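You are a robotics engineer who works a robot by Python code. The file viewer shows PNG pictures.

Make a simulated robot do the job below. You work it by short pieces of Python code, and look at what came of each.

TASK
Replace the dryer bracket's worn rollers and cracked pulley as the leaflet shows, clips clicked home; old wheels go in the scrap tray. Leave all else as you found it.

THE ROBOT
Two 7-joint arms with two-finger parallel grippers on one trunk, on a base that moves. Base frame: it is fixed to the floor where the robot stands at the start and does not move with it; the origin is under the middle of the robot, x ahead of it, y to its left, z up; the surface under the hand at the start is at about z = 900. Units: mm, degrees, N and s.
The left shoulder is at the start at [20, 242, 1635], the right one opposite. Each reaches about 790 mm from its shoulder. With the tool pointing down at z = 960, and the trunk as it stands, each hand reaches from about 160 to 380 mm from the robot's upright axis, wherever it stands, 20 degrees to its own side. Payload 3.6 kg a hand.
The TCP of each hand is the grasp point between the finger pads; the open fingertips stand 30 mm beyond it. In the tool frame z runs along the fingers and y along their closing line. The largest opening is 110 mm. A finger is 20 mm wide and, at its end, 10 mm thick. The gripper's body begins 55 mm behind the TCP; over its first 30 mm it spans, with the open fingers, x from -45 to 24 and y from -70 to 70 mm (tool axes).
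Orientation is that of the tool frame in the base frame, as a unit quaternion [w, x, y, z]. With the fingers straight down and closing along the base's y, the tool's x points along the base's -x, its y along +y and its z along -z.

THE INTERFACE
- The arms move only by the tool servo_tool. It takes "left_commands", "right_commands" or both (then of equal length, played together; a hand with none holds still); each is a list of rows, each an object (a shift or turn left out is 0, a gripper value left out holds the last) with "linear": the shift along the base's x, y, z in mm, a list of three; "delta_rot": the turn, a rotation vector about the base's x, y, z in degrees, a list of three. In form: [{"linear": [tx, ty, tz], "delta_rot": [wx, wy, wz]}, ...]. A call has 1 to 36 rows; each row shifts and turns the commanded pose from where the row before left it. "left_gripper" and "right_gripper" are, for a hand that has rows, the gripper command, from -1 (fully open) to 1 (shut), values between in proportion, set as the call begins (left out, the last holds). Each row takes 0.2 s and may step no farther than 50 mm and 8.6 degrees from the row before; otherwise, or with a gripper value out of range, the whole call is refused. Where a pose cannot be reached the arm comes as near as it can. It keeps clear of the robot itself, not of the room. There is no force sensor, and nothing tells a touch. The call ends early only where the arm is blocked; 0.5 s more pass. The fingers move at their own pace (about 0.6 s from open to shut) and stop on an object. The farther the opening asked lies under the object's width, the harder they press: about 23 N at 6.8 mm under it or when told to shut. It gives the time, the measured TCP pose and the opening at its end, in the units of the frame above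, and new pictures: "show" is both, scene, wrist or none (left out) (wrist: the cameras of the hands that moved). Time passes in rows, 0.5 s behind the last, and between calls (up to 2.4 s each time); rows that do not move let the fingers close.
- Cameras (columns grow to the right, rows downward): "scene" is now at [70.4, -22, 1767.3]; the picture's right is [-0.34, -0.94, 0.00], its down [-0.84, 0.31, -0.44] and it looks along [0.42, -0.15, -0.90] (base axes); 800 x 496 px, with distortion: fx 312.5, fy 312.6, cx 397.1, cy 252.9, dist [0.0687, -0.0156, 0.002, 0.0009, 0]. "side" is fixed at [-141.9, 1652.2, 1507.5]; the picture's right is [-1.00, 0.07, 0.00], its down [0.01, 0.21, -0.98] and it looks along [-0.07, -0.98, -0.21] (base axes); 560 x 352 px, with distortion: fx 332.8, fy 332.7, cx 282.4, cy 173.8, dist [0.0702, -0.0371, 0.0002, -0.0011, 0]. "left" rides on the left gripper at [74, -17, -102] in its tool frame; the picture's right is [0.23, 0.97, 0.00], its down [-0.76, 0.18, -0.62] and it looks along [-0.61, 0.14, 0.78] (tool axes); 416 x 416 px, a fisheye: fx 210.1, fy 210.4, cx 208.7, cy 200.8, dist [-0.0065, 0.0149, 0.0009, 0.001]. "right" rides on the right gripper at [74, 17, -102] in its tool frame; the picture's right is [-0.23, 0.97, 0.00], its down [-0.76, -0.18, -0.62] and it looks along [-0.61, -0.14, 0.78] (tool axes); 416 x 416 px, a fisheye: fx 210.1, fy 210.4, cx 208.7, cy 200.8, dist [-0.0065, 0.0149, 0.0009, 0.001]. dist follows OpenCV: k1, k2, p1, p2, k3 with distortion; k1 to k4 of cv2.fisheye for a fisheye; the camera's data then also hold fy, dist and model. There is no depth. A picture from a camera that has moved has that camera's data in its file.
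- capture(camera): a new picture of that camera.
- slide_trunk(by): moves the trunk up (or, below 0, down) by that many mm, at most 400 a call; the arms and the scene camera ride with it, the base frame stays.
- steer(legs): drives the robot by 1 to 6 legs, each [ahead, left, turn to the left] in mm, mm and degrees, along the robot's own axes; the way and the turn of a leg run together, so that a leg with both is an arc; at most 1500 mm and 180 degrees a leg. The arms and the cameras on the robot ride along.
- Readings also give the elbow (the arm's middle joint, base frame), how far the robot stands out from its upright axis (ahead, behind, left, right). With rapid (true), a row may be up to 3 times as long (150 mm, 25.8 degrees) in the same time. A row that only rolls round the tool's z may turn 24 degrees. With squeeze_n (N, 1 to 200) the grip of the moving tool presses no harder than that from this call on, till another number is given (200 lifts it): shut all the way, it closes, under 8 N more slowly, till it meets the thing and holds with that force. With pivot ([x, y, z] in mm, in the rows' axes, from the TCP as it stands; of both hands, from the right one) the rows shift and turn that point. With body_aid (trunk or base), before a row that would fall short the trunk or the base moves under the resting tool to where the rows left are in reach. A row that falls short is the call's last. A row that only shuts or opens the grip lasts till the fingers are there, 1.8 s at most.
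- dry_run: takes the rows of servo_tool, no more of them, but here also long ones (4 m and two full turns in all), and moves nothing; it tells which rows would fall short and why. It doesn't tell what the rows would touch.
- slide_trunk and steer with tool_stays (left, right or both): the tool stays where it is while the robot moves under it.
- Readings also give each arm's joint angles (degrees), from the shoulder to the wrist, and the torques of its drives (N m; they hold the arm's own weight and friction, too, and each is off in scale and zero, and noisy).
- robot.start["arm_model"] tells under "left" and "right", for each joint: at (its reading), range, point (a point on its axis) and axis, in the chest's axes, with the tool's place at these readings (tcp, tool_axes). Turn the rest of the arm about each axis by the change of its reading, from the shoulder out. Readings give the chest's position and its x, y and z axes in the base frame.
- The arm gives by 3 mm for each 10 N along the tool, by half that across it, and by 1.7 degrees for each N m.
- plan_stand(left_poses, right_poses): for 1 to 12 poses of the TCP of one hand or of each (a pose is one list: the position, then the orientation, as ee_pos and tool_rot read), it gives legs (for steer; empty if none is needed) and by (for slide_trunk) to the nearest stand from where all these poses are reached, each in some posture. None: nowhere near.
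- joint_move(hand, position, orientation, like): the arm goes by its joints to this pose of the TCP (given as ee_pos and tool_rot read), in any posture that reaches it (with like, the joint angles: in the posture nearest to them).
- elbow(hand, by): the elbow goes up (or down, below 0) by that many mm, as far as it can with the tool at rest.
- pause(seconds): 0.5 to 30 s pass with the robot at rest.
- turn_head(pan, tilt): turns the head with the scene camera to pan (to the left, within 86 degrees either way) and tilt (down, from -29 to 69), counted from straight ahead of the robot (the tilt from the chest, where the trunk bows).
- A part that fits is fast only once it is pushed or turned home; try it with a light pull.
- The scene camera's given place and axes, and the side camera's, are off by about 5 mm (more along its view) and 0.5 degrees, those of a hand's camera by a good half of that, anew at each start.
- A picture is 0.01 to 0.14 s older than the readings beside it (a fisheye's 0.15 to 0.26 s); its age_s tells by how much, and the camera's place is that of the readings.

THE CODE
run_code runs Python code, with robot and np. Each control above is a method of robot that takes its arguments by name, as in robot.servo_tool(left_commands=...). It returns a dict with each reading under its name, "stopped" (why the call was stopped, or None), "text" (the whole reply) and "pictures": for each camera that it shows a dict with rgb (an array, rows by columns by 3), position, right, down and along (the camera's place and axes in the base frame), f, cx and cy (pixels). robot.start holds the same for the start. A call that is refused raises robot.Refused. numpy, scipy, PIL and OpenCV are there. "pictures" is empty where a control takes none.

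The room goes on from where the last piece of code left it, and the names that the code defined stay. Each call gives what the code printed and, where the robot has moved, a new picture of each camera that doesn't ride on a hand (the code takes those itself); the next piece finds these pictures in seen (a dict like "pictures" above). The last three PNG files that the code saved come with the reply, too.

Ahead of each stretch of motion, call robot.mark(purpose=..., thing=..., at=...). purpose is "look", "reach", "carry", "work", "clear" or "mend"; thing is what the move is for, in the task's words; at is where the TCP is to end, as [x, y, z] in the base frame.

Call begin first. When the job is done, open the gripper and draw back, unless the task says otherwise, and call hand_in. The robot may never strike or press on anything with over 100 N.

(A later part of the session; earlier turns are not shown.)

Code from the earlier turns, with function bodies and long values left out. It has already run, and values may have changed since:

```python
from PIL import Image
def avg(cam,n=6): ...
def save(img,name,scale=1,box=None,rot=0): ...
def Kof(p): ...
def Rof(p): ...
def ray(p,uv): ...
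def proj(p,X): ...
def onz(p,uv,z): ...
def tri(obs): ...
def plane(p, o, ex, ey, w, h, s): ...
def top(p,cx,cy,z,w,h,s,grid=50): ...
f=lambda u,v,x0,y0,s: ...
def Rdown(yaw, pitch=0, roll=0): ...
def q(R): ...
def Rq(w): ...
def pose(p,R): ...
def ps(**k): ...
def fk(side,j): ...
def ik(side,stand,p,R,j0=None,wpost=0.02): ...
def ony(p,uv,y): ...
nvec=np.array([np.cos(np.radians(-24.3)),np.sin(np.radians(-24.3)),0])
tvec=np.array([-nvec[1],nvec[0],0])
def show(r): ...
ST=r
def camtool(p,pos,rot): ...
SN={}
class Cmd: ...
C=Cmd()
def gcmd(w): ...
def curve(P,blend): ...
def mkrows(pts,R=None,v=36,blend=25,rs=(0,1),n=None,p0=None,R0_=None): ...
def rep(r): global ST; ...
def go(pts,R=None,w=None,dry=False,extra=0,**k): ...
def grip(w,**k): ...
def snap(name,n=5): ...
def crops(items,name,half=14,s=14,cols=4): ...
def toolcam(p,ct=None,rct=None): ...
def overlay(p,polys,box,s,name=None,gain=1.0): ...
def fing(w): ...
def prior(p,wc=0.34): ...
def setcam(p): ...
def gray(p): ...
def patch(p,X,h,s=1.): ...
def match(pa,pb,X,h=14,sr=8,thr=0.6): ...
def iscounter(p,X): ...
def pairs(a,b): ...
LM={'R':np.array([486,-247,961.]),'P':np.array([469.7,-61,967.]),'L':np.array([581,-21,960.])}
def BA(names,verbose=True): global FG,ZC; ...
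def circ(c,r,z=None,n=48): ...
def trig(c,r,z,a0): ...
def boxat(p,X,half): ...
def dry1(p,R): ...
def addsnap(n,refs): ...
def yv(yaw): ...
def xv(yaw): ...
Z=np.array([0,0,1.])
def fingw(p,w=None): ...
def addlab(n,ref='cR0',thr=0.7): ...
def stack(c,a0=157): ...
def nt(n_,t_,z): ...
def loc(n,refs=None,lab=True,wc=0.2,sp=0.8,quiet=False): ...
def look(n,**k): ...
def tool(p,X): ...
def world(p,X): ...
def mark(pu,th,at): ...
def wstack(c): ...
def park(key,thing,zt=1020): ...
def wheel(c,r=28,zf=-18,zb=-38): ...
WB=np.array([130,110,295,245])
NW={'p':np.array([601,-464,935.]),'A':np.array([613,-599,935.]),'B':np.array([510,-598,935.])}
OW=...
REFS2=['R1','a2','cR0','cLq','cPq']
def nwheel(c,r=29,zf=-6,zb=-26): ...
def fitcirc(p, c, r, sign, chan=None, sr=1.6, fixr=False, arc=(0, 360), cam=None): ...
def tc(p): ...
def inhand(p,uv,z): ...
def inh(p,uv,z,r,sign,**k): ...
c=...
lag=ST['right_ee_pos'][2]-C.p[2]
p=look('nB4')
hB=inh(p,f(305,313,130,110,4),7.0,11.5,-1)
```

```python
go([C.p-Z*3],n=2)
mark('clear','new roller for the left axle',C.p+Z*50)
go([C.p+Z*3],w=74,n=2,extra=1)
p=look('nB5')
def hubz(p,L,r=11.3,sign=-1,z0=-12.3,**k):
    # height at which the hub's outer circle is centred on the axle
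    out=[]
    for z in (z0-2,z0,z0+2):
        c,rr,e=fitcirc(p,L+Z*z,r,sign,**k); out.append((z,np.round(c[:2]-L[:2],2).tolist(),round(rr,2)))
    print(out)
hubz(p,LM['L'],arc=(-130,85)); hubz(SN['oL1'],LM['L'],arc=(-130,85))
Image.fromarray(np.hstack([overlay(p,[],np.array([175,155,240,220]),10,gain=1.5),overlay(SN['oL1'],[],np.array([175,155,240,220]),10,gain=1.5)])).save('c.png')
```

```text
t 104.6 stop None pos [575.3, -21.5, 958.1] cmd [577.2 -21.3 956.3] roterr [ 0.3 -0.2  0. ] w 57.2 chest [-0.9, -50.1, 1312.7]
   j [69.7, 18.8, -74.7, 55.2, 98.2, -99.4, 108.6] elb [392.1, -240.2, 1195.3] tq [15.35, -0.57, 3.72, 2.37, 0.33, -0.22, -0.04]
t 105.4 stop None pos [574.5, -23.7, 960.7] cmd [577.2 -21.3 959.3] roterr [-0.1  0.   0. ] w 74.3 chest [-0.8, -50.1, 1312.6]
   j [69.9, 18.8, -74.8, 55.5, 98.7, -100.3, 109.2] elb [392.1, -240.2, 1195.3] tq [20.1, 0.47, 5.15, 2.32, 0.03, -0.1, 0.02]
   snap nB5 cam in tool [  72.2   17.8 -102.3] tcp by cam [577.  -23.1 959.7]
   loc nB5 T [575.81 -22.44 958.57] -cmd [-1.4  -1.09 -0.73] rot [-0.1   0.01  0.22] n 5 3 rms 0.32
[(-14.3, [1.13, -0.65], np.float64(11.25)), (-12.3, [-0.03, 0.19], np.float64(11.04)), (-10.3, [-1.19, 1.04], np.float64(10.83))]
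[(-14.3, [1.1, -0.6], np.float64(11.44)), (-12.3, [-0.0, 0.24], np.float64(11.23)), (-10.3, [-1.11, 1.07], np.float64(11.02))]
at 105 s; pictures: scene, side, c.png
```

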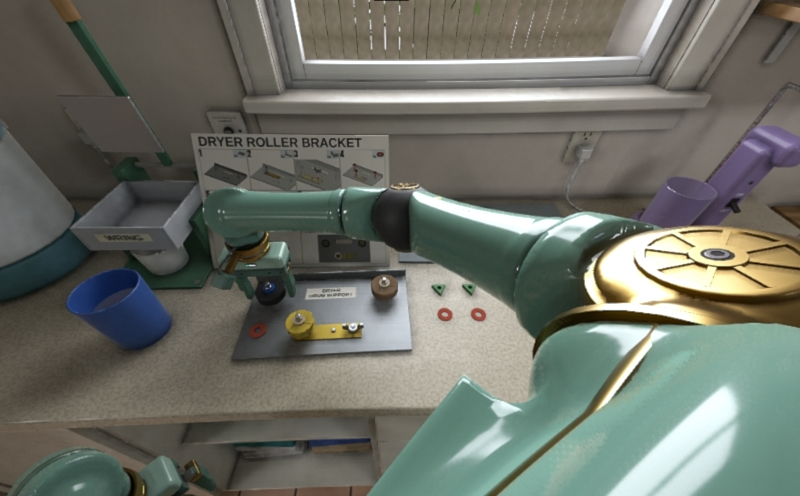

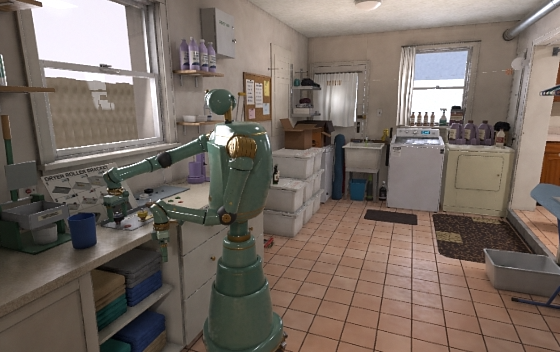

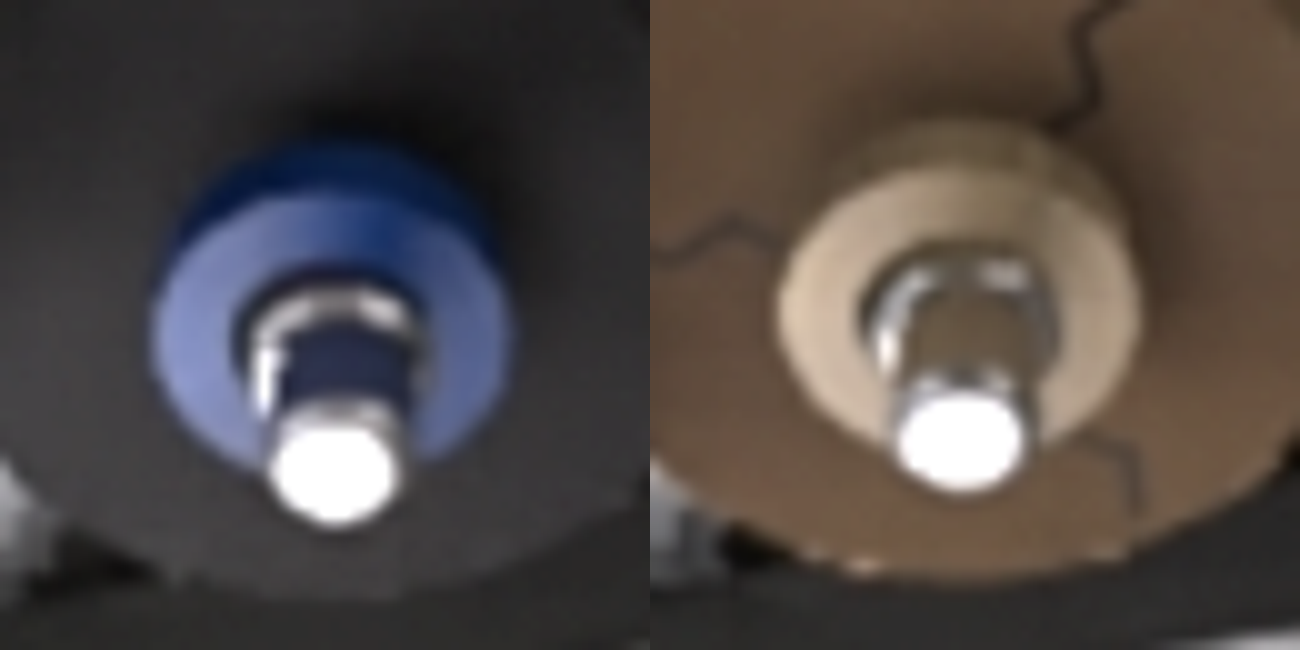

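```python
g=LM['P']*[1,1,0]+Z*964.8; mark('reach','cracked pulley',g)
go([C.p*[1,1,0]+Z*1016,g*[1,1,0]+Z*1016,g+Z*22],w=70,blend=[18,18],v=30,extra=1)
p=look('oP0'); t1=overlay(p,wheel(LM['P'],26)+fingw(p),WB-[0,10,0,10],4,gain=1.3)
e=(p['T']-p['cmd'])*[1,1,0]
go([g-0.5*e],v=12); grip(0)
p=look('oP1'); t2=overlay(p,wheel(LM['P'],26)+fingw(p),WB,4,gain=1.3)
Image.fromarray(np.hstack([t1,t2])).save('c.png')
```

```text
t 107.5 stop None pos [471.2, -60.1, 987.1] cmd [469.7 -60.2 986.8] roterr [-0.2  0.2  0. ] w 70.1 chest [-0.8, -50.1, 1312.6]
   j [68.0, 36.2, -79.2, 95.9, 103.1, -106.2, 135.1] elb [389.0, -338.0, 1199.7] tq [16.19, 1.11, 6.31, 2.35, -0.14, 0.05, -0.02]
   snap oP0 cam in tool [  74.1   15.6 -102.4] tcp by cam [471.1 -60.9 986.2]
   loc oP0 T [470.64 -59.9  986.73] -cmd [ 0.97  0.3  -0.07] rot [-0.23  0.05  0.11] n 78 3 rms 0.26
t 108.5 stop None pos [467.6, -60.2, 965.3] cmd [469.2 -60.3 964.8] roterr [-0.2  0.2  0. ] w 70.1 chest [-0.8, -50.0, 1312.6]
   j [65.5, 35.6, -79.4, 94.5, 99.7, -103.6, 133.3] elb [383.3, -334.8, 1188.2] tq [16.81, 1.91, 6.25, 2.95, -0.09, -0.14, 0.04]
t 109.4 stop None pos [468.1, -59.8, 965.5] cmd [469.2 -60.3 964.8] roterr [0.1 0.1 0. ] w 51.0 chest [-1.3, -50.5, 1311.1]
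   j [65.4, 35.7, -79.3, 94.4, 99.7, -103.5, 133.0] elb [383.3, -334.8, 1188.2] tq [15.45, 2.88, 5.53, 2.27, -0.14, -0.37, 0.02]
   snap oP1 cam in tool [  71.9   16.1 -102.7] tcp by cam [470.2 -60.9 964.9]
   loc oP1 T [469.05 -60.06 964.43] -cmd [-0.13  0.29 -0.37] rot [-0.02  0.08  0.19] n 67 0 rms 0.26
at 109 s; pictures: scene, side, c.png
```

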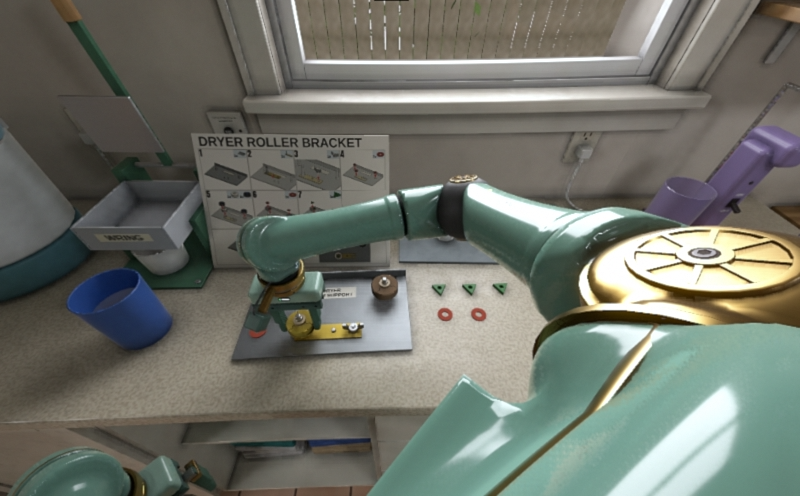

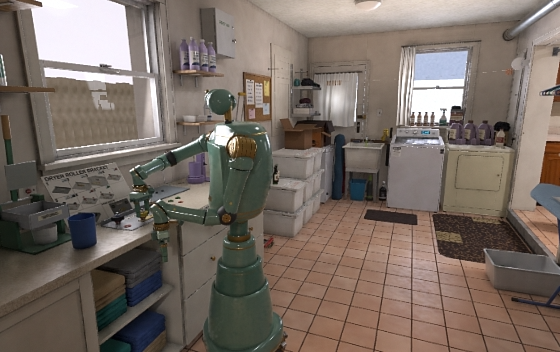

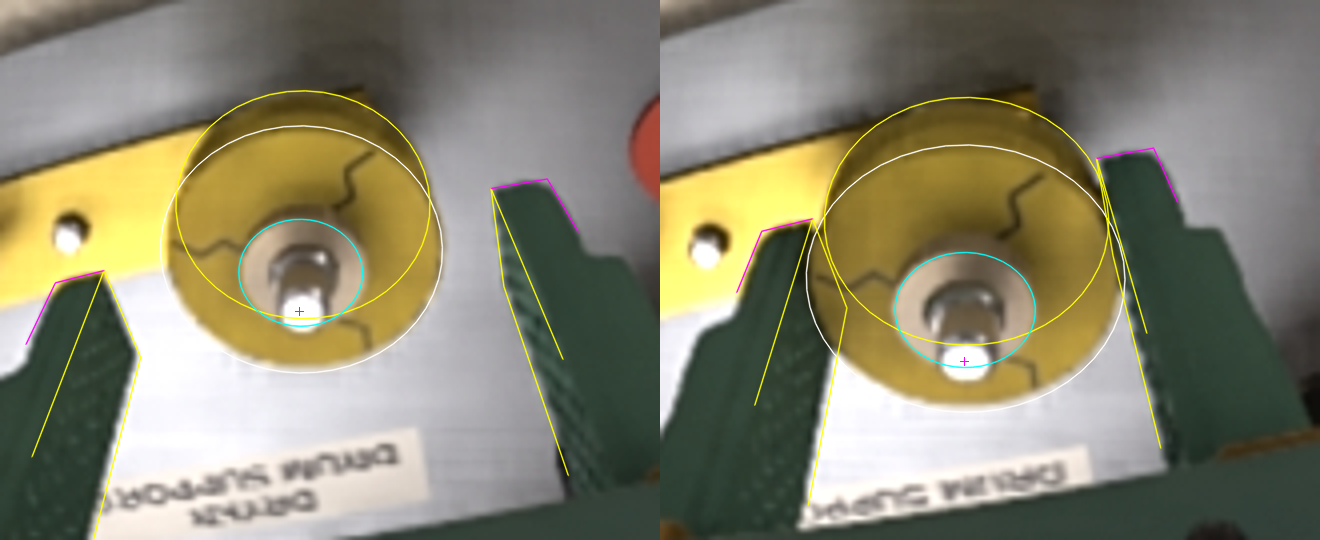

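```python
for a,b in [((1197,297),(476,256)),((138,490),(67,545))]:
    X,e=tri([(SN['tr1'],f(*a,0,0,3)),(SN['tr0'],f(*b,0,0,3))]); print(X,X@nvec,X@tvec,e)
X=onz(SN['tr0'],[f(232,727,0,0,3),f(540,630,0,0,3)],X[2]); print(X@nvec,X@tvec)
mark('carry','cracked pulley',nt(432,-672,942))
go([C.p+Z*58],n=8)
p=snap('oP2'); overlay(p,[],WB-[0,15,0,15],4,'c.png',gain=1.3);
```

```text
[  64.1 -667.6  925.8] 333.10346051911336 -582.051913970044 [array([ 0.1, -0.4]), array([0.1, 0.3])]
[ -45.3 -896.3  932.4] 327.5928123376536 -835.5517215823222 [array([ 0. , -0.1]), array([-0. ,  0.1])]
[467.  474.2] [-838.4 -632. ]
t 111.4 stop None pos [468.4, -62.5, 1023.7] cmd [ 469.2  -60.3 1022.8] roterr [-0.1  0.2  0. ] w 51.0 chest [-1.3, -51.0, 1311.1]
   j [72.7, 37.7, -79.7, 99.3, 109.1, -109.6, 138.7] elb [392.1, -341.7, 1222.6] tq [17.07, 0.79, 6.52, 2.17, -0.06, -0.09, 0.02]
   snap oP2 cam in tool [  75.   17. -102.] tcp by cam [ 468.   -61.6 1022.4]
at 111 s; pictures: scene, side, c.png
```

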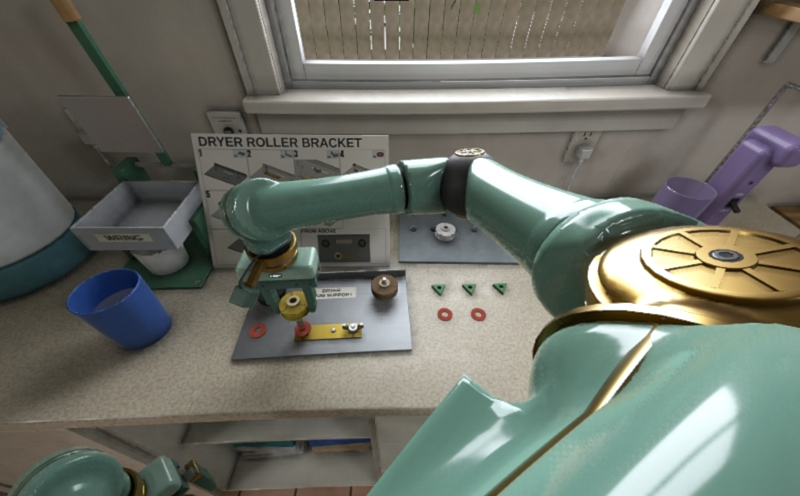

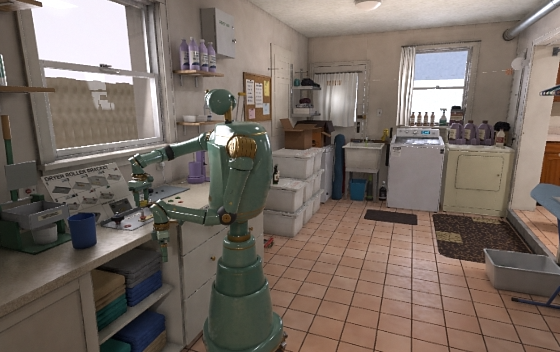

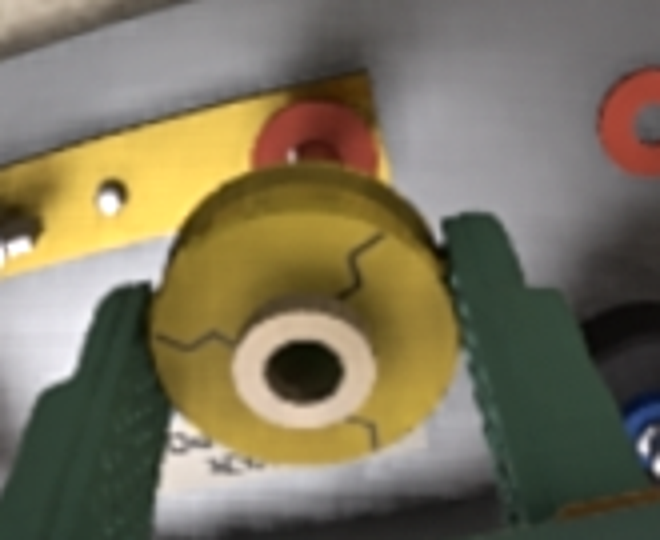

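```python
g=nt(433,-680,941.5)
pts=[nt(520,-60,1035),nt(520,-380,1035),g*[1,1,0]+Z*1025,g+Z*5]
rows,_,_=mkrows(pts,None,v=44,blend=[100,120,45]); d=robot.dry_run(right_commands=rows)['text']; print(len(rows),d)
if 'short' not in d:
    go(pts,v=44,blend=[100,120,45]); go([g],n=2)
    mark('clear','cracked pulley',C.p+Z*60)
    grip(66); p=snap('tr3'); save(p['rgb'],'r0.png',2)
    gp=np.array([595.5,-469,944.5]); mark('reach','new pulley',gp)
    pts=[C.p*[1,1,0]+Z*1015,nt(490,-500,1020),gp*[1,1,0]+Z*1020,gp+Z*30]
    go(pts,w=68,blend=[45,100,35],v=42,extra=1)
    p=look('nP0',refs=REFS2,lab=False)
    overlay(p,nwheel(NW['p'],26)+fingw(p),WB-[0,15,0,15],6,'c.png',gain=1.3)
```

```text
26 every row is in reach
t 117.1 stop None pos [112.1, -797.9, 947.8] cmd [ 114.8 -797.9  946.5] roterr [0.  0.1 0. ] w 51.0 chest [-1.0, -50.0, 1309.8]
   j [98.8, 133.1, -126.9, 57.2, 125.6, -71.3, -15.9] elb [3.6, -566.8, 1273.9] tq [-7.82, -1.92, 4.76, -1.75, -0.01, -0.14, -0.04]
t 117.7 stop None pos [113.0, -798.9, 943.0] cmd [ 114.8 -797.9  941.5] roterr [0.  0.2 0. ] w 51.0 chest [-0.8, -50.2, 1309.7]
   j [99.9, 132.8, -127.7, 56.2, 125.3, -71.1, -16.3] elb [5.5, -564.7, 1270.4] tq [-7.82, -2.12, 4.6, -1.41, -0.21, 0.06, 0.0]
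t 118.2 stop None pos [113.6, -798.7, 941.6] cmd [ 114.8 -797.9  941.5] roterr [0.  0.2 0. ] w 66.1 chest [-0.9, -50.1, 1309.7]
   j [99.9, 132.8, -127.8, 56.4, 125.3, -71.0, -16.1] elb [8.7, -566.0, 1271.5] tq [-7.77, -1.8, 4.66, -1.1, -0.08, -0.07, -0.01]
   snap tr3 cam in tool [  73.2   16.5 -101.6] tcp by cam [ 114.7 -798.9  939.9]
t 122.7 stop None pos [593.2, -469.0, 974.8] cmd [ 595.5 -469.   974.5] roterr [0.  0.2 0.2] w 68.3 chest [-1.2, -50.0, 1311.4]
   j [66.6, 68.6, -79.1, 59.0, 114.5, -86.8, 58.1] elb [314.3, -485.7, 1250.4] tq [12.55, 7.41, 5.11, 0.61, -0.15, 0.01, 0.03]
   snap nP0 cam in tool [  73.1   15.6 -102.3] tcp by cam [ 594.  -470.1  973.8]
   loc nP0 T [ 594.05 -469.51  974.41] -cmd [-1.45 -0.51 -0.09] rot [-0.01  0.12  0.09] n 0 0 rms 0.00
at 123 s; pictures: scene, side, r0.png, c.png
```

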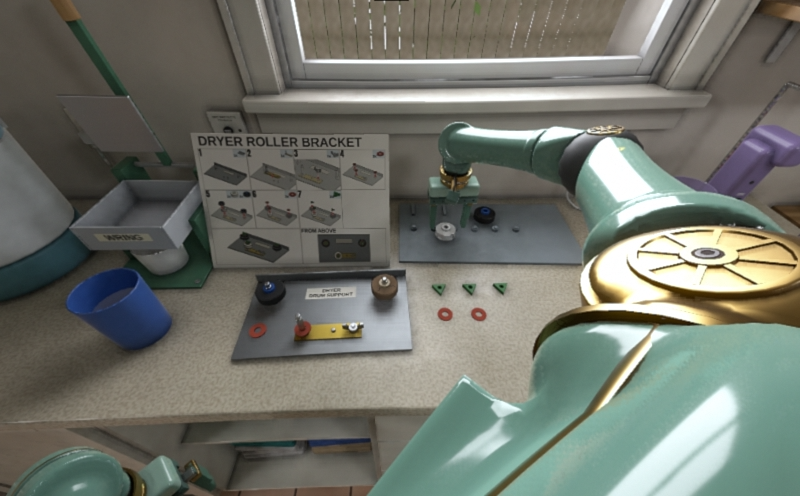

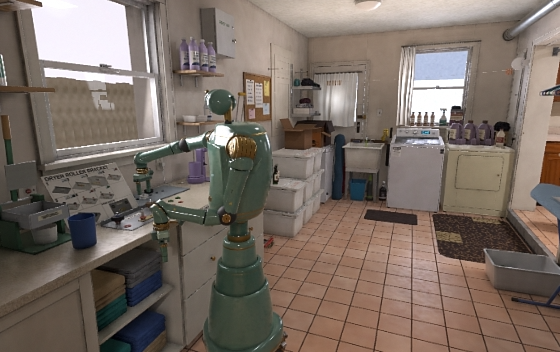

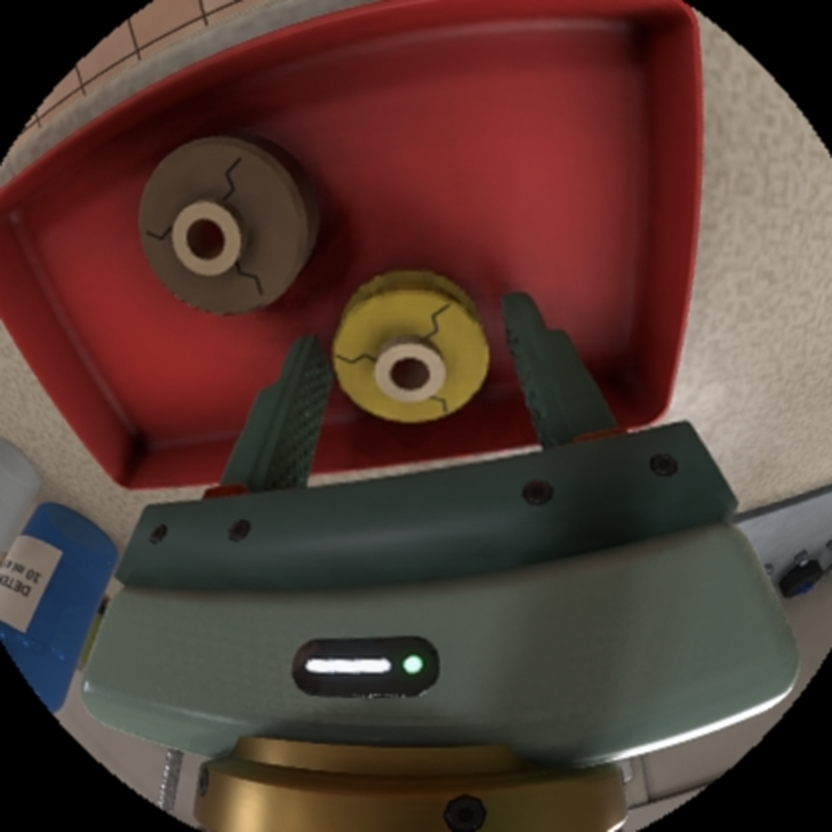

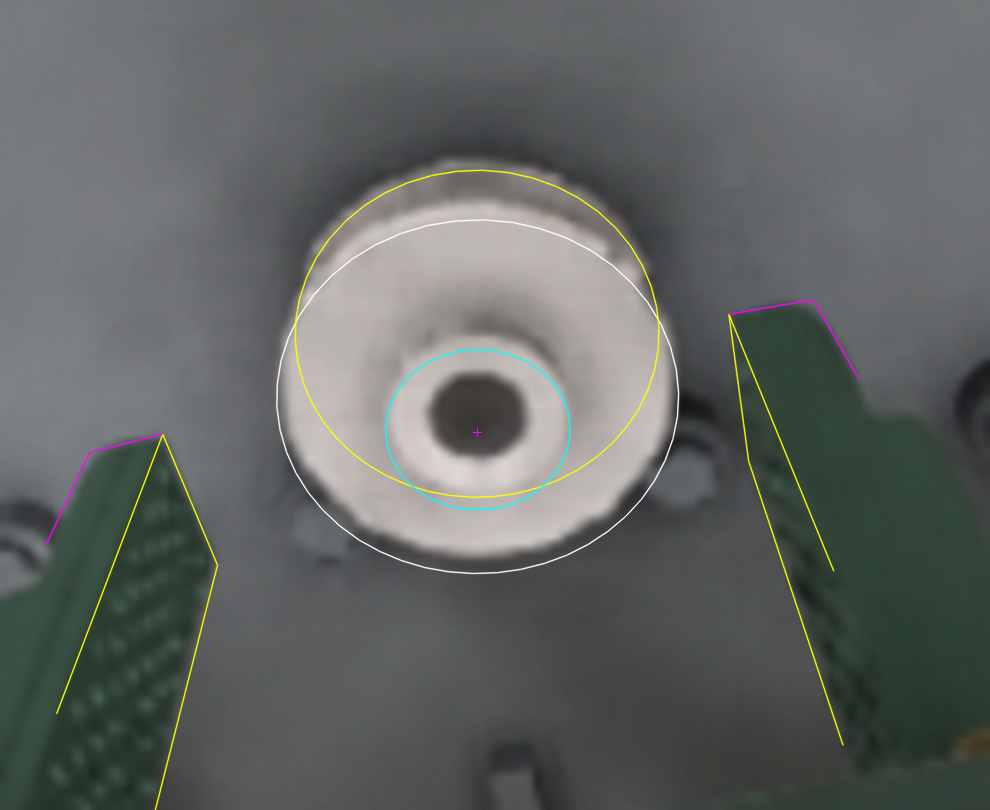

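```python
p=SN['nP0']
c,r,e=fitcirc(p,onz(p,[f(477,415,130,95,6)],937.2)[0],6.2,1); print('pulley',c,r,e,'rel',-tool(p,c)[0],tool(p,c)[1])
print('tri',tri([(SN['nB0'],OW['p'][-1][1]),(p,proj(p,c)[0])]))
for a,b in [((1017,535),(322,530)),((1217,507),(682,480))]:
    X,e=tri([(SN['nB0'],f(*a,0,0,3)),(p,f(*b,130,95,6))]); print('peg top',X,'rel fwd,left',(X-c)@xv(-23),(X-c)@yv(-23),e)
pg=X
overlay(p,[(circ(pg,4.5),(255,0,255)),(circ(pg,8,pg[2]-7),(255,255,0)),(circ(pg,8,905),(0,255,255))],np.array([220,145,275,195]),14,'c.png',gain=1.6);
print(fitcirc(p,c-Z*6,26,-1))
```

```text
pulley [ 595.6 -467.6  937.2] 6.120275315294067 0.06909964276498422 rel 0.7620679562077025 2.441432181671936
tri (array([ 596.6, -468.3,  935.1]), [array([ 0., -0.]), array([0. , 0.1])])
peg top [ 607.9 -506.3  912.9] rel fwd,left 26.463329021547896 -30.807435433322272 [array([0. , 0.3]), array([-0. , -0.4])]
peg top [ 605.2 -446.7  954.1] rel fwd,left 0.6654147419833228 22.97826005855468 [array([0.1, 3. ]), array([-0.3, -4.2])]
(array([ 595.1, -467.3,  931.2]), np.float64(25.40682036723135), np.float64(0.17283001055194464))
at 123 s; pictures: c.png
```

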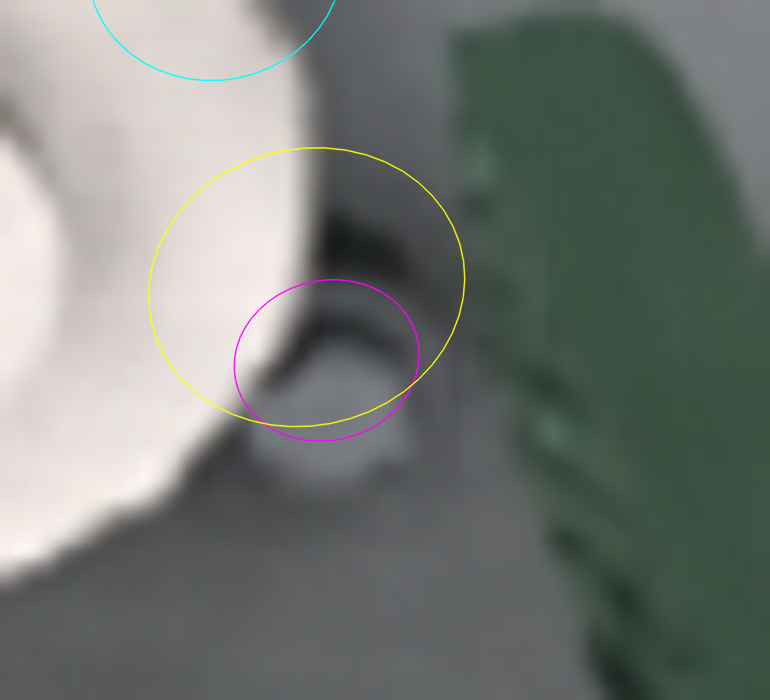

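```python
Xp=onz(p,[proj(p,c)[0]],935.8)[0]; gp=C.p+(Xp-p['T'])*[1,1,0]*0.8; gp[2]=943
go([gp],v=12); grip(0)
p=look('nP1',refs=REFS2,lab=False); t1=overlay(p,[],WB,4,gain=1.2)
zP=p['T'][2]-935.8; hP=inh(p,f(304,310,130,110,4),zP,6.2,1); print('old:'); inh(SN['oP2'],f(304,370,130,95,4),7.0,6.2,1)
if 49<ST['right_gripper_width']<53:
    hov=LM['P']*[1,1,0]-C.R.apply(hP*[1,1,0])+Z*1016; mark('carry','new pulley',hov-Z*52)
    pts=[C.p*[1,1,0]+Z*1030,nt(540,-130,1035),hov+Z*18,hov]
    go(pts,blend=[45,80,12],v=38,extra=2)
    p=look('nP2'); hP=inh(p,proj(tc(p),hP)[0],zP,6.2,1); print('bore - axle',world(p,hP)-LM['P'])
    print(fitcirc(p,LM['P']-Z*45.5,16,-1,chan=(1,-1,0),arc=(95,220),fixr=True,sr=3))
    Image.fromarray(np.hstack([t1,overlay(p,[],WB-[0,15,0,15],4,gain=1.2)])).save('c.png')
```

```text
t 124.1 stop None pos [595.7, -468.7, 943.8] cmd [ 597.3 -467.8  943. ] roterr [0.  0.1 0.2] w 68.3 chest [-1.4, -50.0, 1311.4]
   j [63.2, 65.4, -79.0, 54.2, 113.4, -82.2, 54.5] elb [325.8, -476.4, 1237.4] tq [12.53, 7.92, 4.88, 0.61, -0.09, -0.01, -0.02]
t 125.2 stop None pos [596.1, -468.5, 944.0] cmd [ 597.3 -467.8  943. ] roterr [-0.1  0.2  0.2] w 51.0 chest [-1.4, -50.0, 1311.4]
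   j [63.2, 65.2, -78.9, 54.0, 113.4, -82.4, 54.5] elb [323.8, -474.2, 1233.2] tq [12.62, 7.88, 5.09, 0.08, -0.08, 0.03, -0.05]
   snap nP1 cam in tool [  74.1   17.1 -101.7] tcp by cam [ 596.6 -467.9  942.4]
   loc nP1 T [ 596.61 -468.12  943.2 ] -cmd [-0.65 -0.32  0.2 ] rot [-0.02  0.11  0.08] n 0 0 rms 0.00
   in hand [-3.3, -0.57, 7.4] r 6.43 e 0.06
old:
   in hand [-0.63, -0.05, 7.0] r 6.18 e 0.06
t 129.6 stop None pos [466.2, -58.3, 1017.6] cmd [ 466.9  -58.4 1016. ] roterr [-0.1  0.2  0. ] w 51.0 chest [-1.6, -50.3, 1308.9]
   j [77.9, 37.9, -87.5, 99.3, 108.9, -102.6, 137.0] elb [400.6, -341.1, 1239.5] tq [16.5, 0.29, 6.9, 1.56, -0.11, 0.01, -0.01]
   snap nP2 cam in tool [ 73.5  15.4 -99.9] tcp by cam [ 466.6  -59.4 1014.2]
   loc nP2 T [ 465.97  -59.15 1015.82] -cmd [-0.88 -0.76 -0.18] rot [-0.05  0.14  0.09] n 105 0 rms 0.20
   in hand [-3.3, -0.59, 7.4] r 6.34 e 0.05
bore - axle [-0.9 -0.8 38.7]
(array([469.6, -60. , 924.2]), np.float64(16.0), np.float64(0.18992142356589076))
at 130 s; pictures: scene, side, c.png
```

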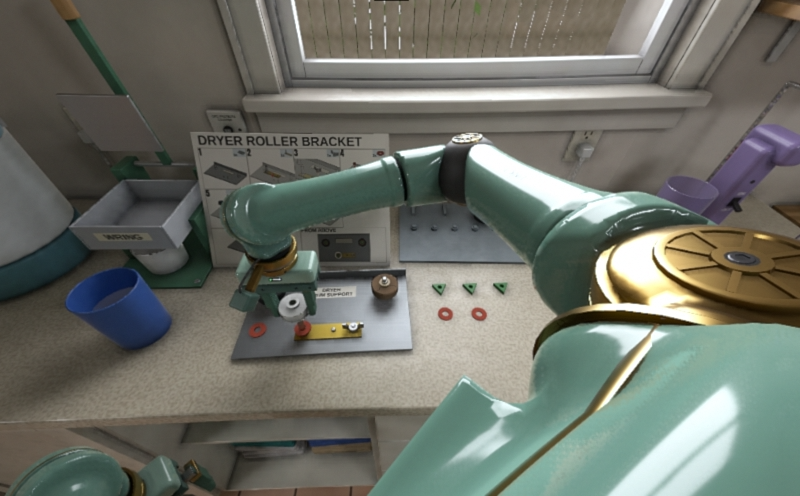

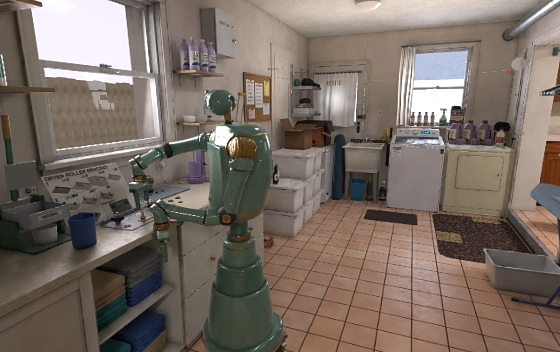

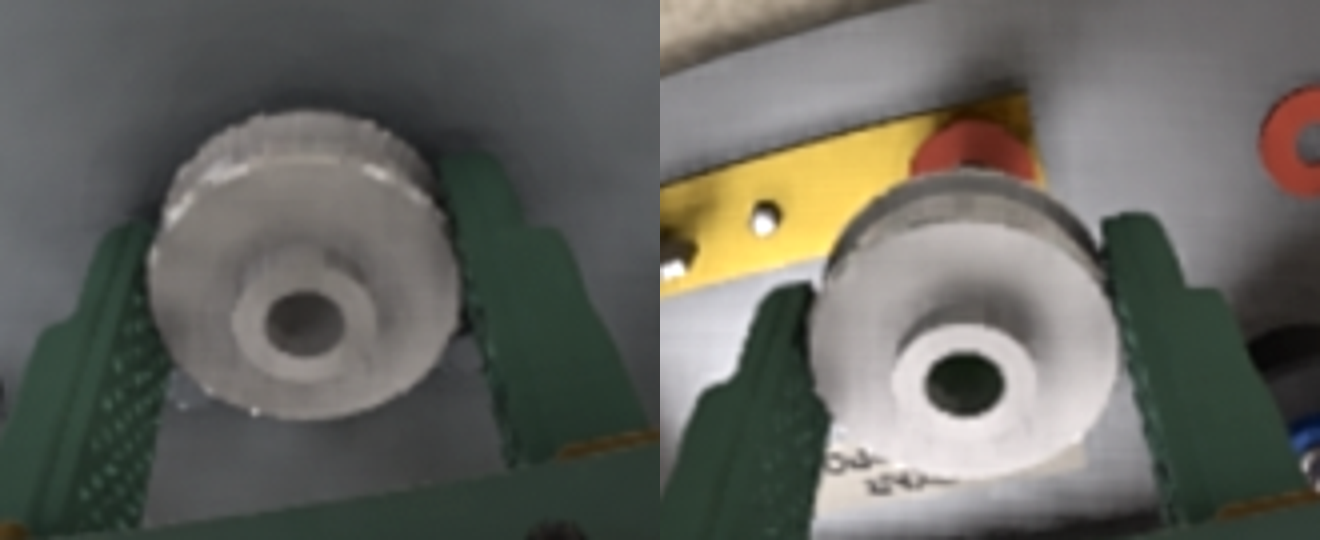

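```python
for n,uv in [('oP2',f(304,370,130,95,4)),('nP2',f(965-660,384,130,95,4)),('nP1',f(305,323,130,110,4))]:
    print(n)
    for z in (4,5.5,7):
        inh(SN[n],uv,z,6.2,1)
        if n!='nP1': 
            c=inhand(SN[n],uv,z)+[0,0,6]; 
            print('      flange',fitcirc(SN[n],c,25.6,1 if n=='oP2' else -1,cam=tc(SN[n]),arc=(110,250),chan=(0,0,1) if n=='oP2' else None))
```

```text
oP2
   in hand [1.42, 0.47, 4.0] r 6.01 e 0.06
      flange (array([ 2.3,  0.7, 10. ]), np.float64(24.910543292839066), np.float64(0.11389719053878526))
   in hand [0.4, 0.21, 5.5] r 6.10 e 0.06
      flange (array([ 1.3,  0.5, 11.5]), np.float64(25.246922325118145), np.float64(0.11425200504463946))
   in hand [-0.63, -0.05, 7.0] r 6.18 e 0.06
      flange (array([ 0.4,  0.2, 13. ]), np.float64(25.58292174221855), np.float64(0.11518424496890031))
nP2
   in hand [-0.89, 0.02, 4.0] r 6.14 e 0.05
      flange (array([-0.5, -0.3, 10. ]), np.float64(25.335260857041135), np.float64(0.12073646396258755))
   in hand [-1.95, -0.25, 5.5] r 6.23 e 0.05
      flange (array([-1.5, -0.6, 11.5]), np.float64(25.67216163925887), np.float64(0.13012414062426159))
   in hand [-3.01, -0.52, 7.0] r 6.32 e 0.05
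      flange (array([-2.5, -0.9, 13. ]), np.float64(26.011517046061705), np.float64(0.1336382263094893))
nP1
   in hand [-0.89, 0.04, 4.0] r 6.23 e 0.06
   in hand [-1.95, -0.23, 5.5] r 6.32 e 0.06
   in hand [-3.01, -0.5, 7.0] r 6.41 e 0.06
at 130 s; pictures: none, as the robot has not moved
```

```python
hP=np.array([-1.3,-0.1,4.6]); d=(LM['P']-world(SN['nP2'],hP))*[1,1,0]; print(d); d=d+[-0.4,-0.2,0]
go([C.p+d-Z*3,C.p+d-Z*16],blend=1,n=5,extra=1)
p=look('nP3'); e=world(p,hP)-LM['P']; print('bore - axle',e,'lag',p['T'][2]-C.p[2])
if p['T'][2]-C.p[2]<1.5:
    d=-e*[.7,.7,0]
    go([C.p+d-Z*2,C.p+d-Z*13],blend=1,n=4)
    lag=ST['right_ee_pos'][2]-C.p[2]; print('lag',lag)
    if lag<3:
        go([C.p*[1,1,0]+Z*(LM['P'][2]-12.3+4.6-2.5)],n=6,extra=1)
p=look('nP4'); print('hub top - axle tip',world(p,hP)-LM['P']); inh(p,proj(tc(p),hP)[0],4.6,11.3,-1)
Image.fromarray(np.hstack([overlay(p,[],WB,4,gain=1.2),overlay(SN['oP1'],[],WB,4,gain=1.5)])).save('c.png')
```

```text
[ 2.5 -0.4 -0. ]
t 130.9 stop None pos [468.0, -60.3, 1000.7] cmd [ 469.  -59. 1000.] roterr [0.  0.2 0. ] w 51.0 chest [-1.6, -50.2, 1308.9]
   j [76.0, 37.6, -87.6, 97.9, 106.5, -101.0, 135.4] elb [395.8, -337.2, 1231.4] tq [16.5, 0.81, 6.56, 2.23, -0.17, 0.02, 0.05]
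   snap nP3 cam in tool [  73.5   15.9 -100.6] tcp by cam [468.6 -61.  998. ]
   loc nP3 T [ 468.82  -60.82 1000.87] -cmd [-0.19 -1.79  0.87] rot [-0.08  0.11  0.1 ] n 87 0 rms 0.21
bore - axle [ 0.3 -1.2 26.6] lag 0.8659841169816218
t 132.2 stop None pos [468.2, -59.3, 986.9] cmd [468.8 -58.2 987. ] roterr [-0.1  0.1  0. ] w 51.0 chest [-1.4, -50.4, 1308.9]
   j [74.6, 37.0, -87.8, 96.9, 104.6, -99.6, 134.6] elb [395.1, -336.5, 1224.7] tq [15.78, 0.05, 6.08, 2.34, 0.42, 0.15, -0.05]
lag -0.10000000000002274
t 133.6 stop None pos [468.2, -58.7, 962.6] cmd [468.8 -58.2 959.5] roterr [ 0.   0.  -0.1] w 51.0 chest [-1.6, -50.2, 1308.9]
   j [71.6, 36.2, -88.0, 94.7, 100.8, -96.7, 132.4] elb [396.8, -334.0, 1210.1] tq [13.36, 0.35, 5.0, 2.51, 0.53, 0.09, -0.01]
   snap nP4 cam in tool [  74.4   14.7 -102.4] tcp by cam [467.5 -60.1 961.7]
   loc nP4 T [468.21 -59.43 961.6 ] -cmd [-0.58 -1.26  2.11] rot [ 0.02 -0.03  0.09] n 64 0 rms 0.22
hub top - axle tip [ -0.3   0.2 -12.7]
   in hand [-2.38, -0.13, 4.6] r 11.88 e 0.39
at 134 s; pictures: scene, side, c.png
```

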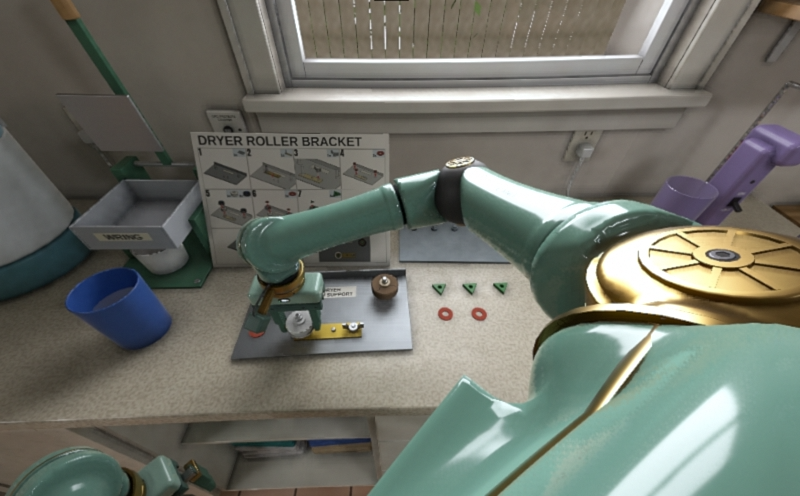

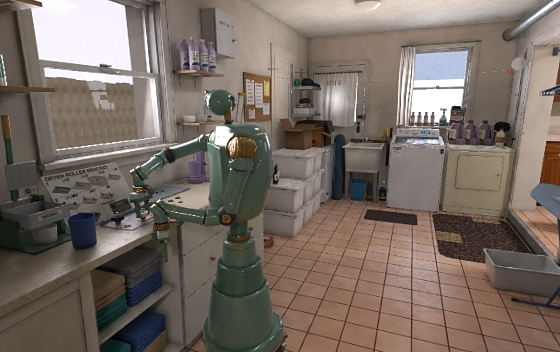

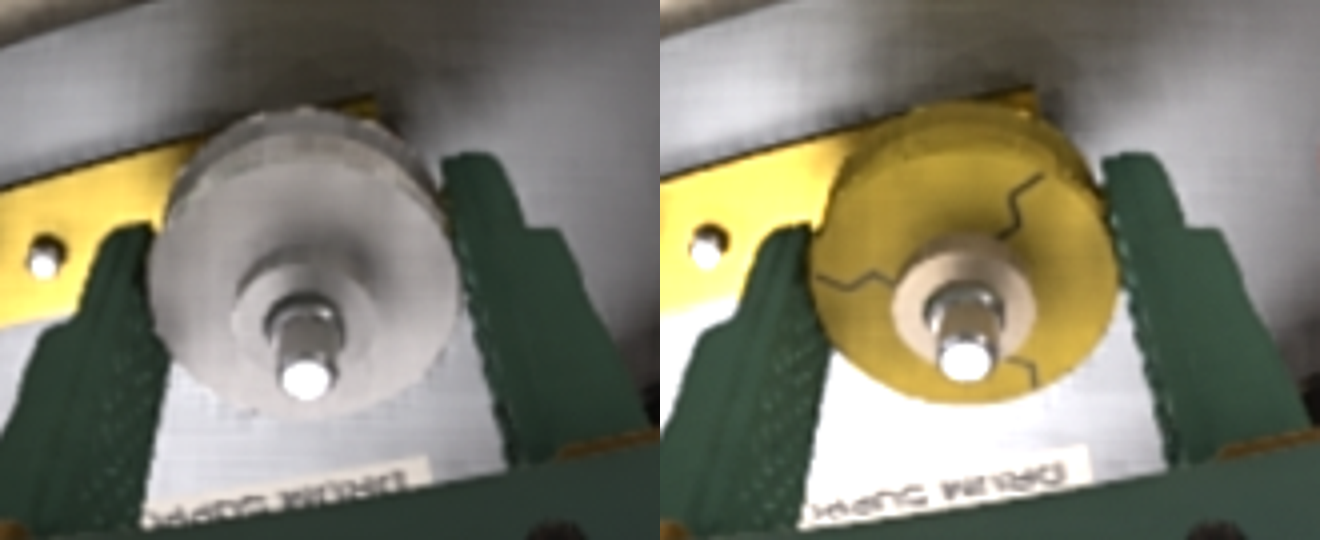

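```python
mark('clear','new pulley',C.p+Z*50)
go([C.p+Z*2.5+[0,-.8,0]],w=72,n=1,extra=1)
g=LM['R']*[1,1,0]+Z*959.5; mark('reach','worn right roller',g)
go([C.p*[1,1,0]+Z*1020,g*[1,1,0]+Z*1016,g+Z*22],w=76,blend=[18,18],v=34,extra=1)
p=look('oR0'); t1=overlay(p,wheel(LM['R'],29)+fingw(p),WB-[0,10,0,10],4,gain=1.3)
e=(p['T']-p['cmd'])*[1,1,0]
go([g-0.3*e+[.5,0,0]],v=12); grip(0)
p=look('oR1'); t2=overlay(p,wheel(LM['R'],29)+fingw(p),WB,4,gain=1.3)
Image.fromarray(np.hstack([t1,t2])).save('c.png'); save(p['rgb'],'r.png',2)
```

```text
t 134.1 stop None pos [466.1, -62.1, 962.6] cmd [468.8 -59.  962. ] roterr [ 0.   0.  -0.1] w 71.8 chest [-1.8, -50.4, 1308.8]
   j [71.6, 36.5, -88.0, 95.3, 100.8, -96.7, 132.6] elb [389.2, -335.3, 1211.5] tq [16.94, 1.46, 6.36, 2.2, -0.01, -0.1, -0.02]
t 136.8 stop None pos [483.4, -243.0, 982.9] cmd [ 485.4 -243.3  981.5] roterr [0.1 0.1 0.2] w 76.0 chest [-1.6, -50.3, 1308.9]
   j [68.9, 66.0, -84.5, 106.5, 102.7, -91.4, 112.2] elb [327.1, -476.7, 1247.1] tq [12.05, 4.47, 6.55, 1.64, -0.05, 0.06, -0.01]
   snap oR0 cam in tool [  73.7   15.9 -102. ] tcp by cam [ 483.8 -243.6  981.6]
   loc oR0 T [ 483.52 -243.14  982.26] -cmd [-1.84  0.18  0.76] rot [0.09 0.03 0.11] n 44 4 rms 0.18
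t 137.6 stop None pos [484.8, -244.4, 961.0] cmd [ 486.4 -243.4  959.5] roterr [ 0.   0.2 -0.1] w 76.0 chest [-1.6, -50.4, 1308.9]
   j [66.3, 64.6, -84.8, 103.9, 99.8, -88.2, 110.2] elb [330.3, -473.4, 1238.5] tq [12.85, 4.13, 6.37, 2.16, -0.13, 0.06, -0.01]
t 138.6 stop None pos [484.4, -244.1, 961.3] cmd [ 486.4 -243.4  959.5] roterr [0.3 0.3 0. ] w 57.0 chest [-1.7, -50.0, 1308.9]
   j [66.2, 64.8, -84.8, 104.0, 99.8, -88.0, 110.0] elb [329.8, -474.3, 1237.5] tq [11.74, 5.26, 5.51, 1.29, -0.22, -0.47, 0.01]
   snap oR1 cam in tool [  72.3   17.6 -100. ] tcp by cam [ 486.7 -243.7  958. ]
   loc oR1 T [ 485.39 -243.72  959.34] -cmd [-1.02 -0.34 -0.16] rot [0.22 0.11 0.11] n 37 4 rms 0.18
at 139 s; pictures: scene, side, c.png, r.png
```

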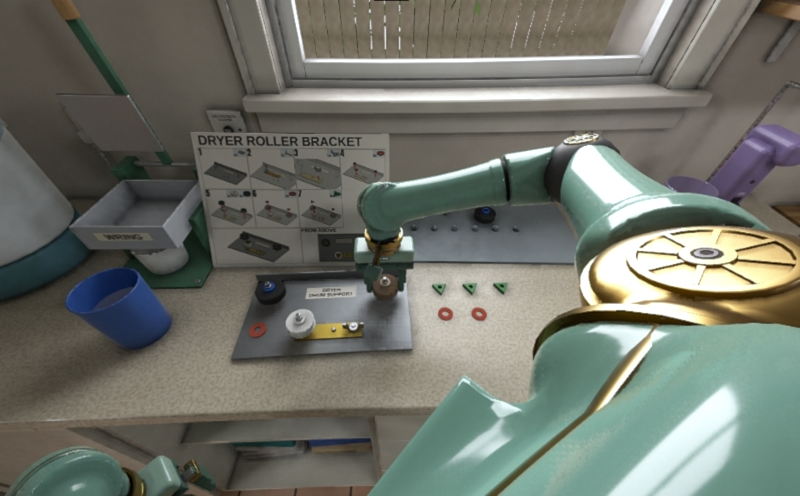

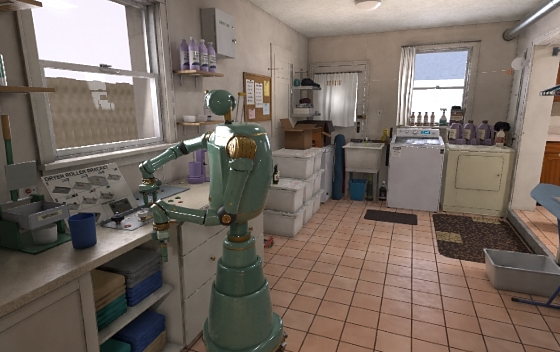

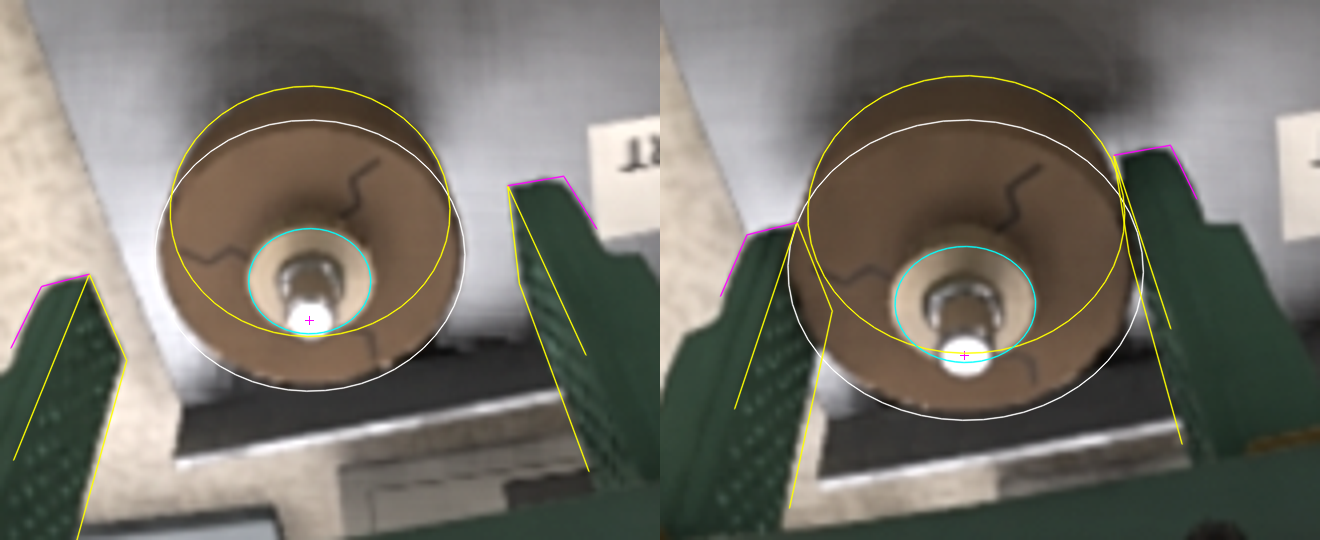

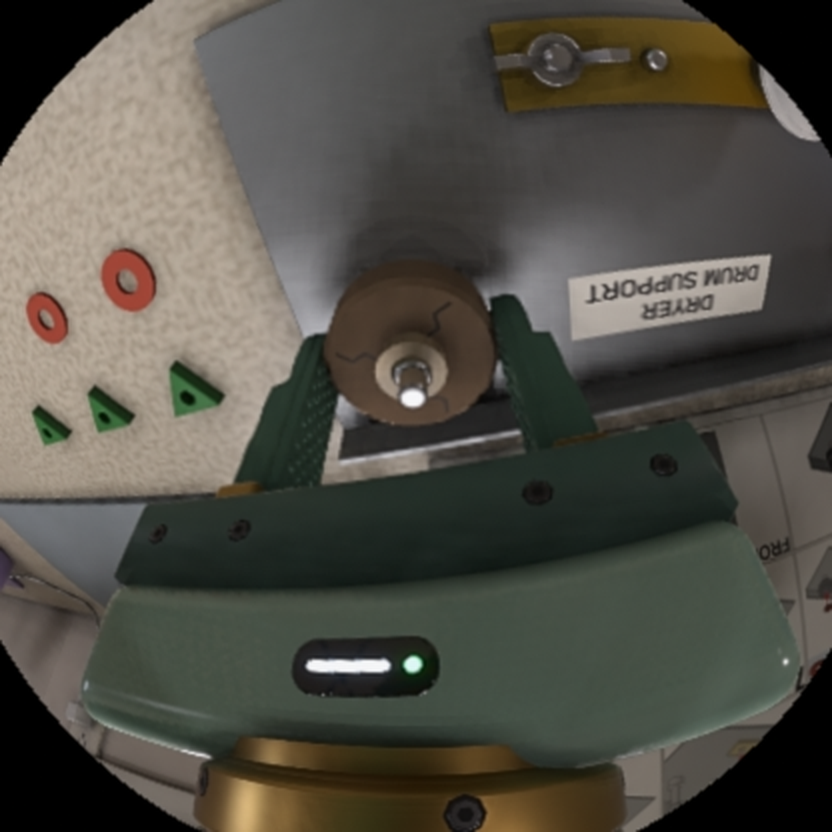

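```python
g=nt(373,-646,941.3); mark('carry','worn right roller',g)
go([C.p+Z*56+[-.6,0,0]],n=8)
p=snap('oR2'); t1=overlay(p,[],WB-[0,15,0,15],4,gain=1.3)
pts=[nt(535,-100,1030),nt(510,-380,1030),g*[1,1,0]+Z*1022,g+Z*5]
rows,_,_=mkrows(pts,None,v=44,blend=[50,120,45]); d=robot.dry_run(right_commands=rows)['text']; print(len(rows),d)
if 'short' not in d:
    go(pts,v=44,blend=[50,120,45]); go([g],n=2)
    mark('clear','worn right roller',C.p+Z*60)
    grip(70); p=snap('tr4'); save(p['rgb'],'r0.png',2)
    RA=Rdown(-23,18); cA=np.array([609.3,-603.5,922.3]); gA=cA-RA.apply([0,0,22]); print(gA)
    pts=[C.p*[1,1,0]+Z*1015,nt(470,-510,1020),gA*[1,1,0]+Z*1015,gA+Z*32]
    rows,_,_=mkrows(pts,RA,v=42,blend=[45,100,35],rs=(0.2,0.8)); d=robot.dry_run(right_commands=rows+[{'linear':[0,0,-33]}])['text']; print(len(rows),d)
    if 'short' not in d:
        mark('reach','new roller',gA)
        go(pts,RA,w=76,v=42,blend=[45,100,35],rs=(0.2,0.8),extra=2)
        p=look('nA0',refs=REFS2,lab=False)
        t2=overlay(p,nwheel(cA+Z*16)+fingw(p),WB-[0,15,0,15],4,gain=1.8)
        Image.fromarray(np.hstack([t1,t2])).save('c.png')
```

```text
t 140.7 stop None pos [486.4, -244.5, 1015.9] cmd [ 485.8 -243.4 1015.5] roterr [0.2 0.3 0. ] w 57.0 chest [-1.6, -50.4, 1308.9]
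   j [72.4, 67.5, -83.0, 108.5, 108.0, -96.7, 114.0] elb [327.1, -483.7, 1257.5] tq [13.09, 3.3, 6.91, 1.42, 0.06, -0.09, -0.04]
   snap oR2 cam in tool [  73.7   14.5 -101.4] tcp by cam [ 486.3 -246.4 1014. ]
21 every row is in reach
t 145.2 stop None pos [73.0, -743.1, 947.8] cmd [  74.1 -742.3  946.3] roterr [-0.1  0.2 -0.1] w 57.0 chest [-1.7, -50.8, 1310.5]
   j [84.5, 140.2, -130.9, 77.7, 126.0, -55.2, -15.5] elb [-37.3, -551.6, 1325.3] tq [-9.56, 2.49, 4.52, -1.39, -0.15, 0.01, 0.04]
t 145.8 stop None pos [73.9, -743.8, 943.8] cmd [  74.1 -742.3  941.3] roterr [ 0.   0.2 -0.1] w 57.0 chest [-1.7, -50.6, 1310.5]
   j [85.2, 140.0, -131.4, 77.0, 126.0, -55.2, -15.7] elb [-34.4, -551.4, 1321.6] tq [-7.67, 1.21, 3.52, -1.14, -0.05, 0.06, -0.03]
t 146.6 stop None pos [73.6, -742.9, 941.9] cmd [  74.1 -742.3  941.3] roterr [ 0.   0.2 -0.1] w 70.4 chest [-1.7, -50.7, 1310.5]
   j [85.4, 140.0, -131.6, 77.0, 125.8, -55.0, -15.8] elb [-34.4, -551.4, 1321.6] tq [-9.73, 2.8, 4.49, -1.72, -0.09, -0.07, 0.01]
   snap tr4 cam in tool [  74.6   14.8 -104. ] tcp by cam [  72.8 -744.1  942.6]
[ 603.  -600.8  943.2]
19 every row is in reach
t 150.9 stop None pos [602.0, -600.2, 976.3] cmd [ 603.  -600.8  975.2] roterr [-0.   0.  -0.3] w 75.9 chest [-1.4, -50.6, 1310.2]
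   j [51.9, 77.0, -67.5, 53.4, 104.3, -62.3, 37.3] elb [276.9, -521.3, 1252.1] tq [9.39, 12.32, 4.85, 0.24, -0.21, 0.22, 0.05]
   snap nA0 cam in tool [  73.2   14.6 -103.1] tcp by cam [ 602.4 -602.3  976.4]
   loc nA0 T [ 602.44 -601.05  976.16] -cmd [-0.6  -0.21  0.94] rot [-0.01 -0.04 -0.14] n 0 0 rms 0.00
at 151 s; pictures: scene, side, r0.png, c.png
```

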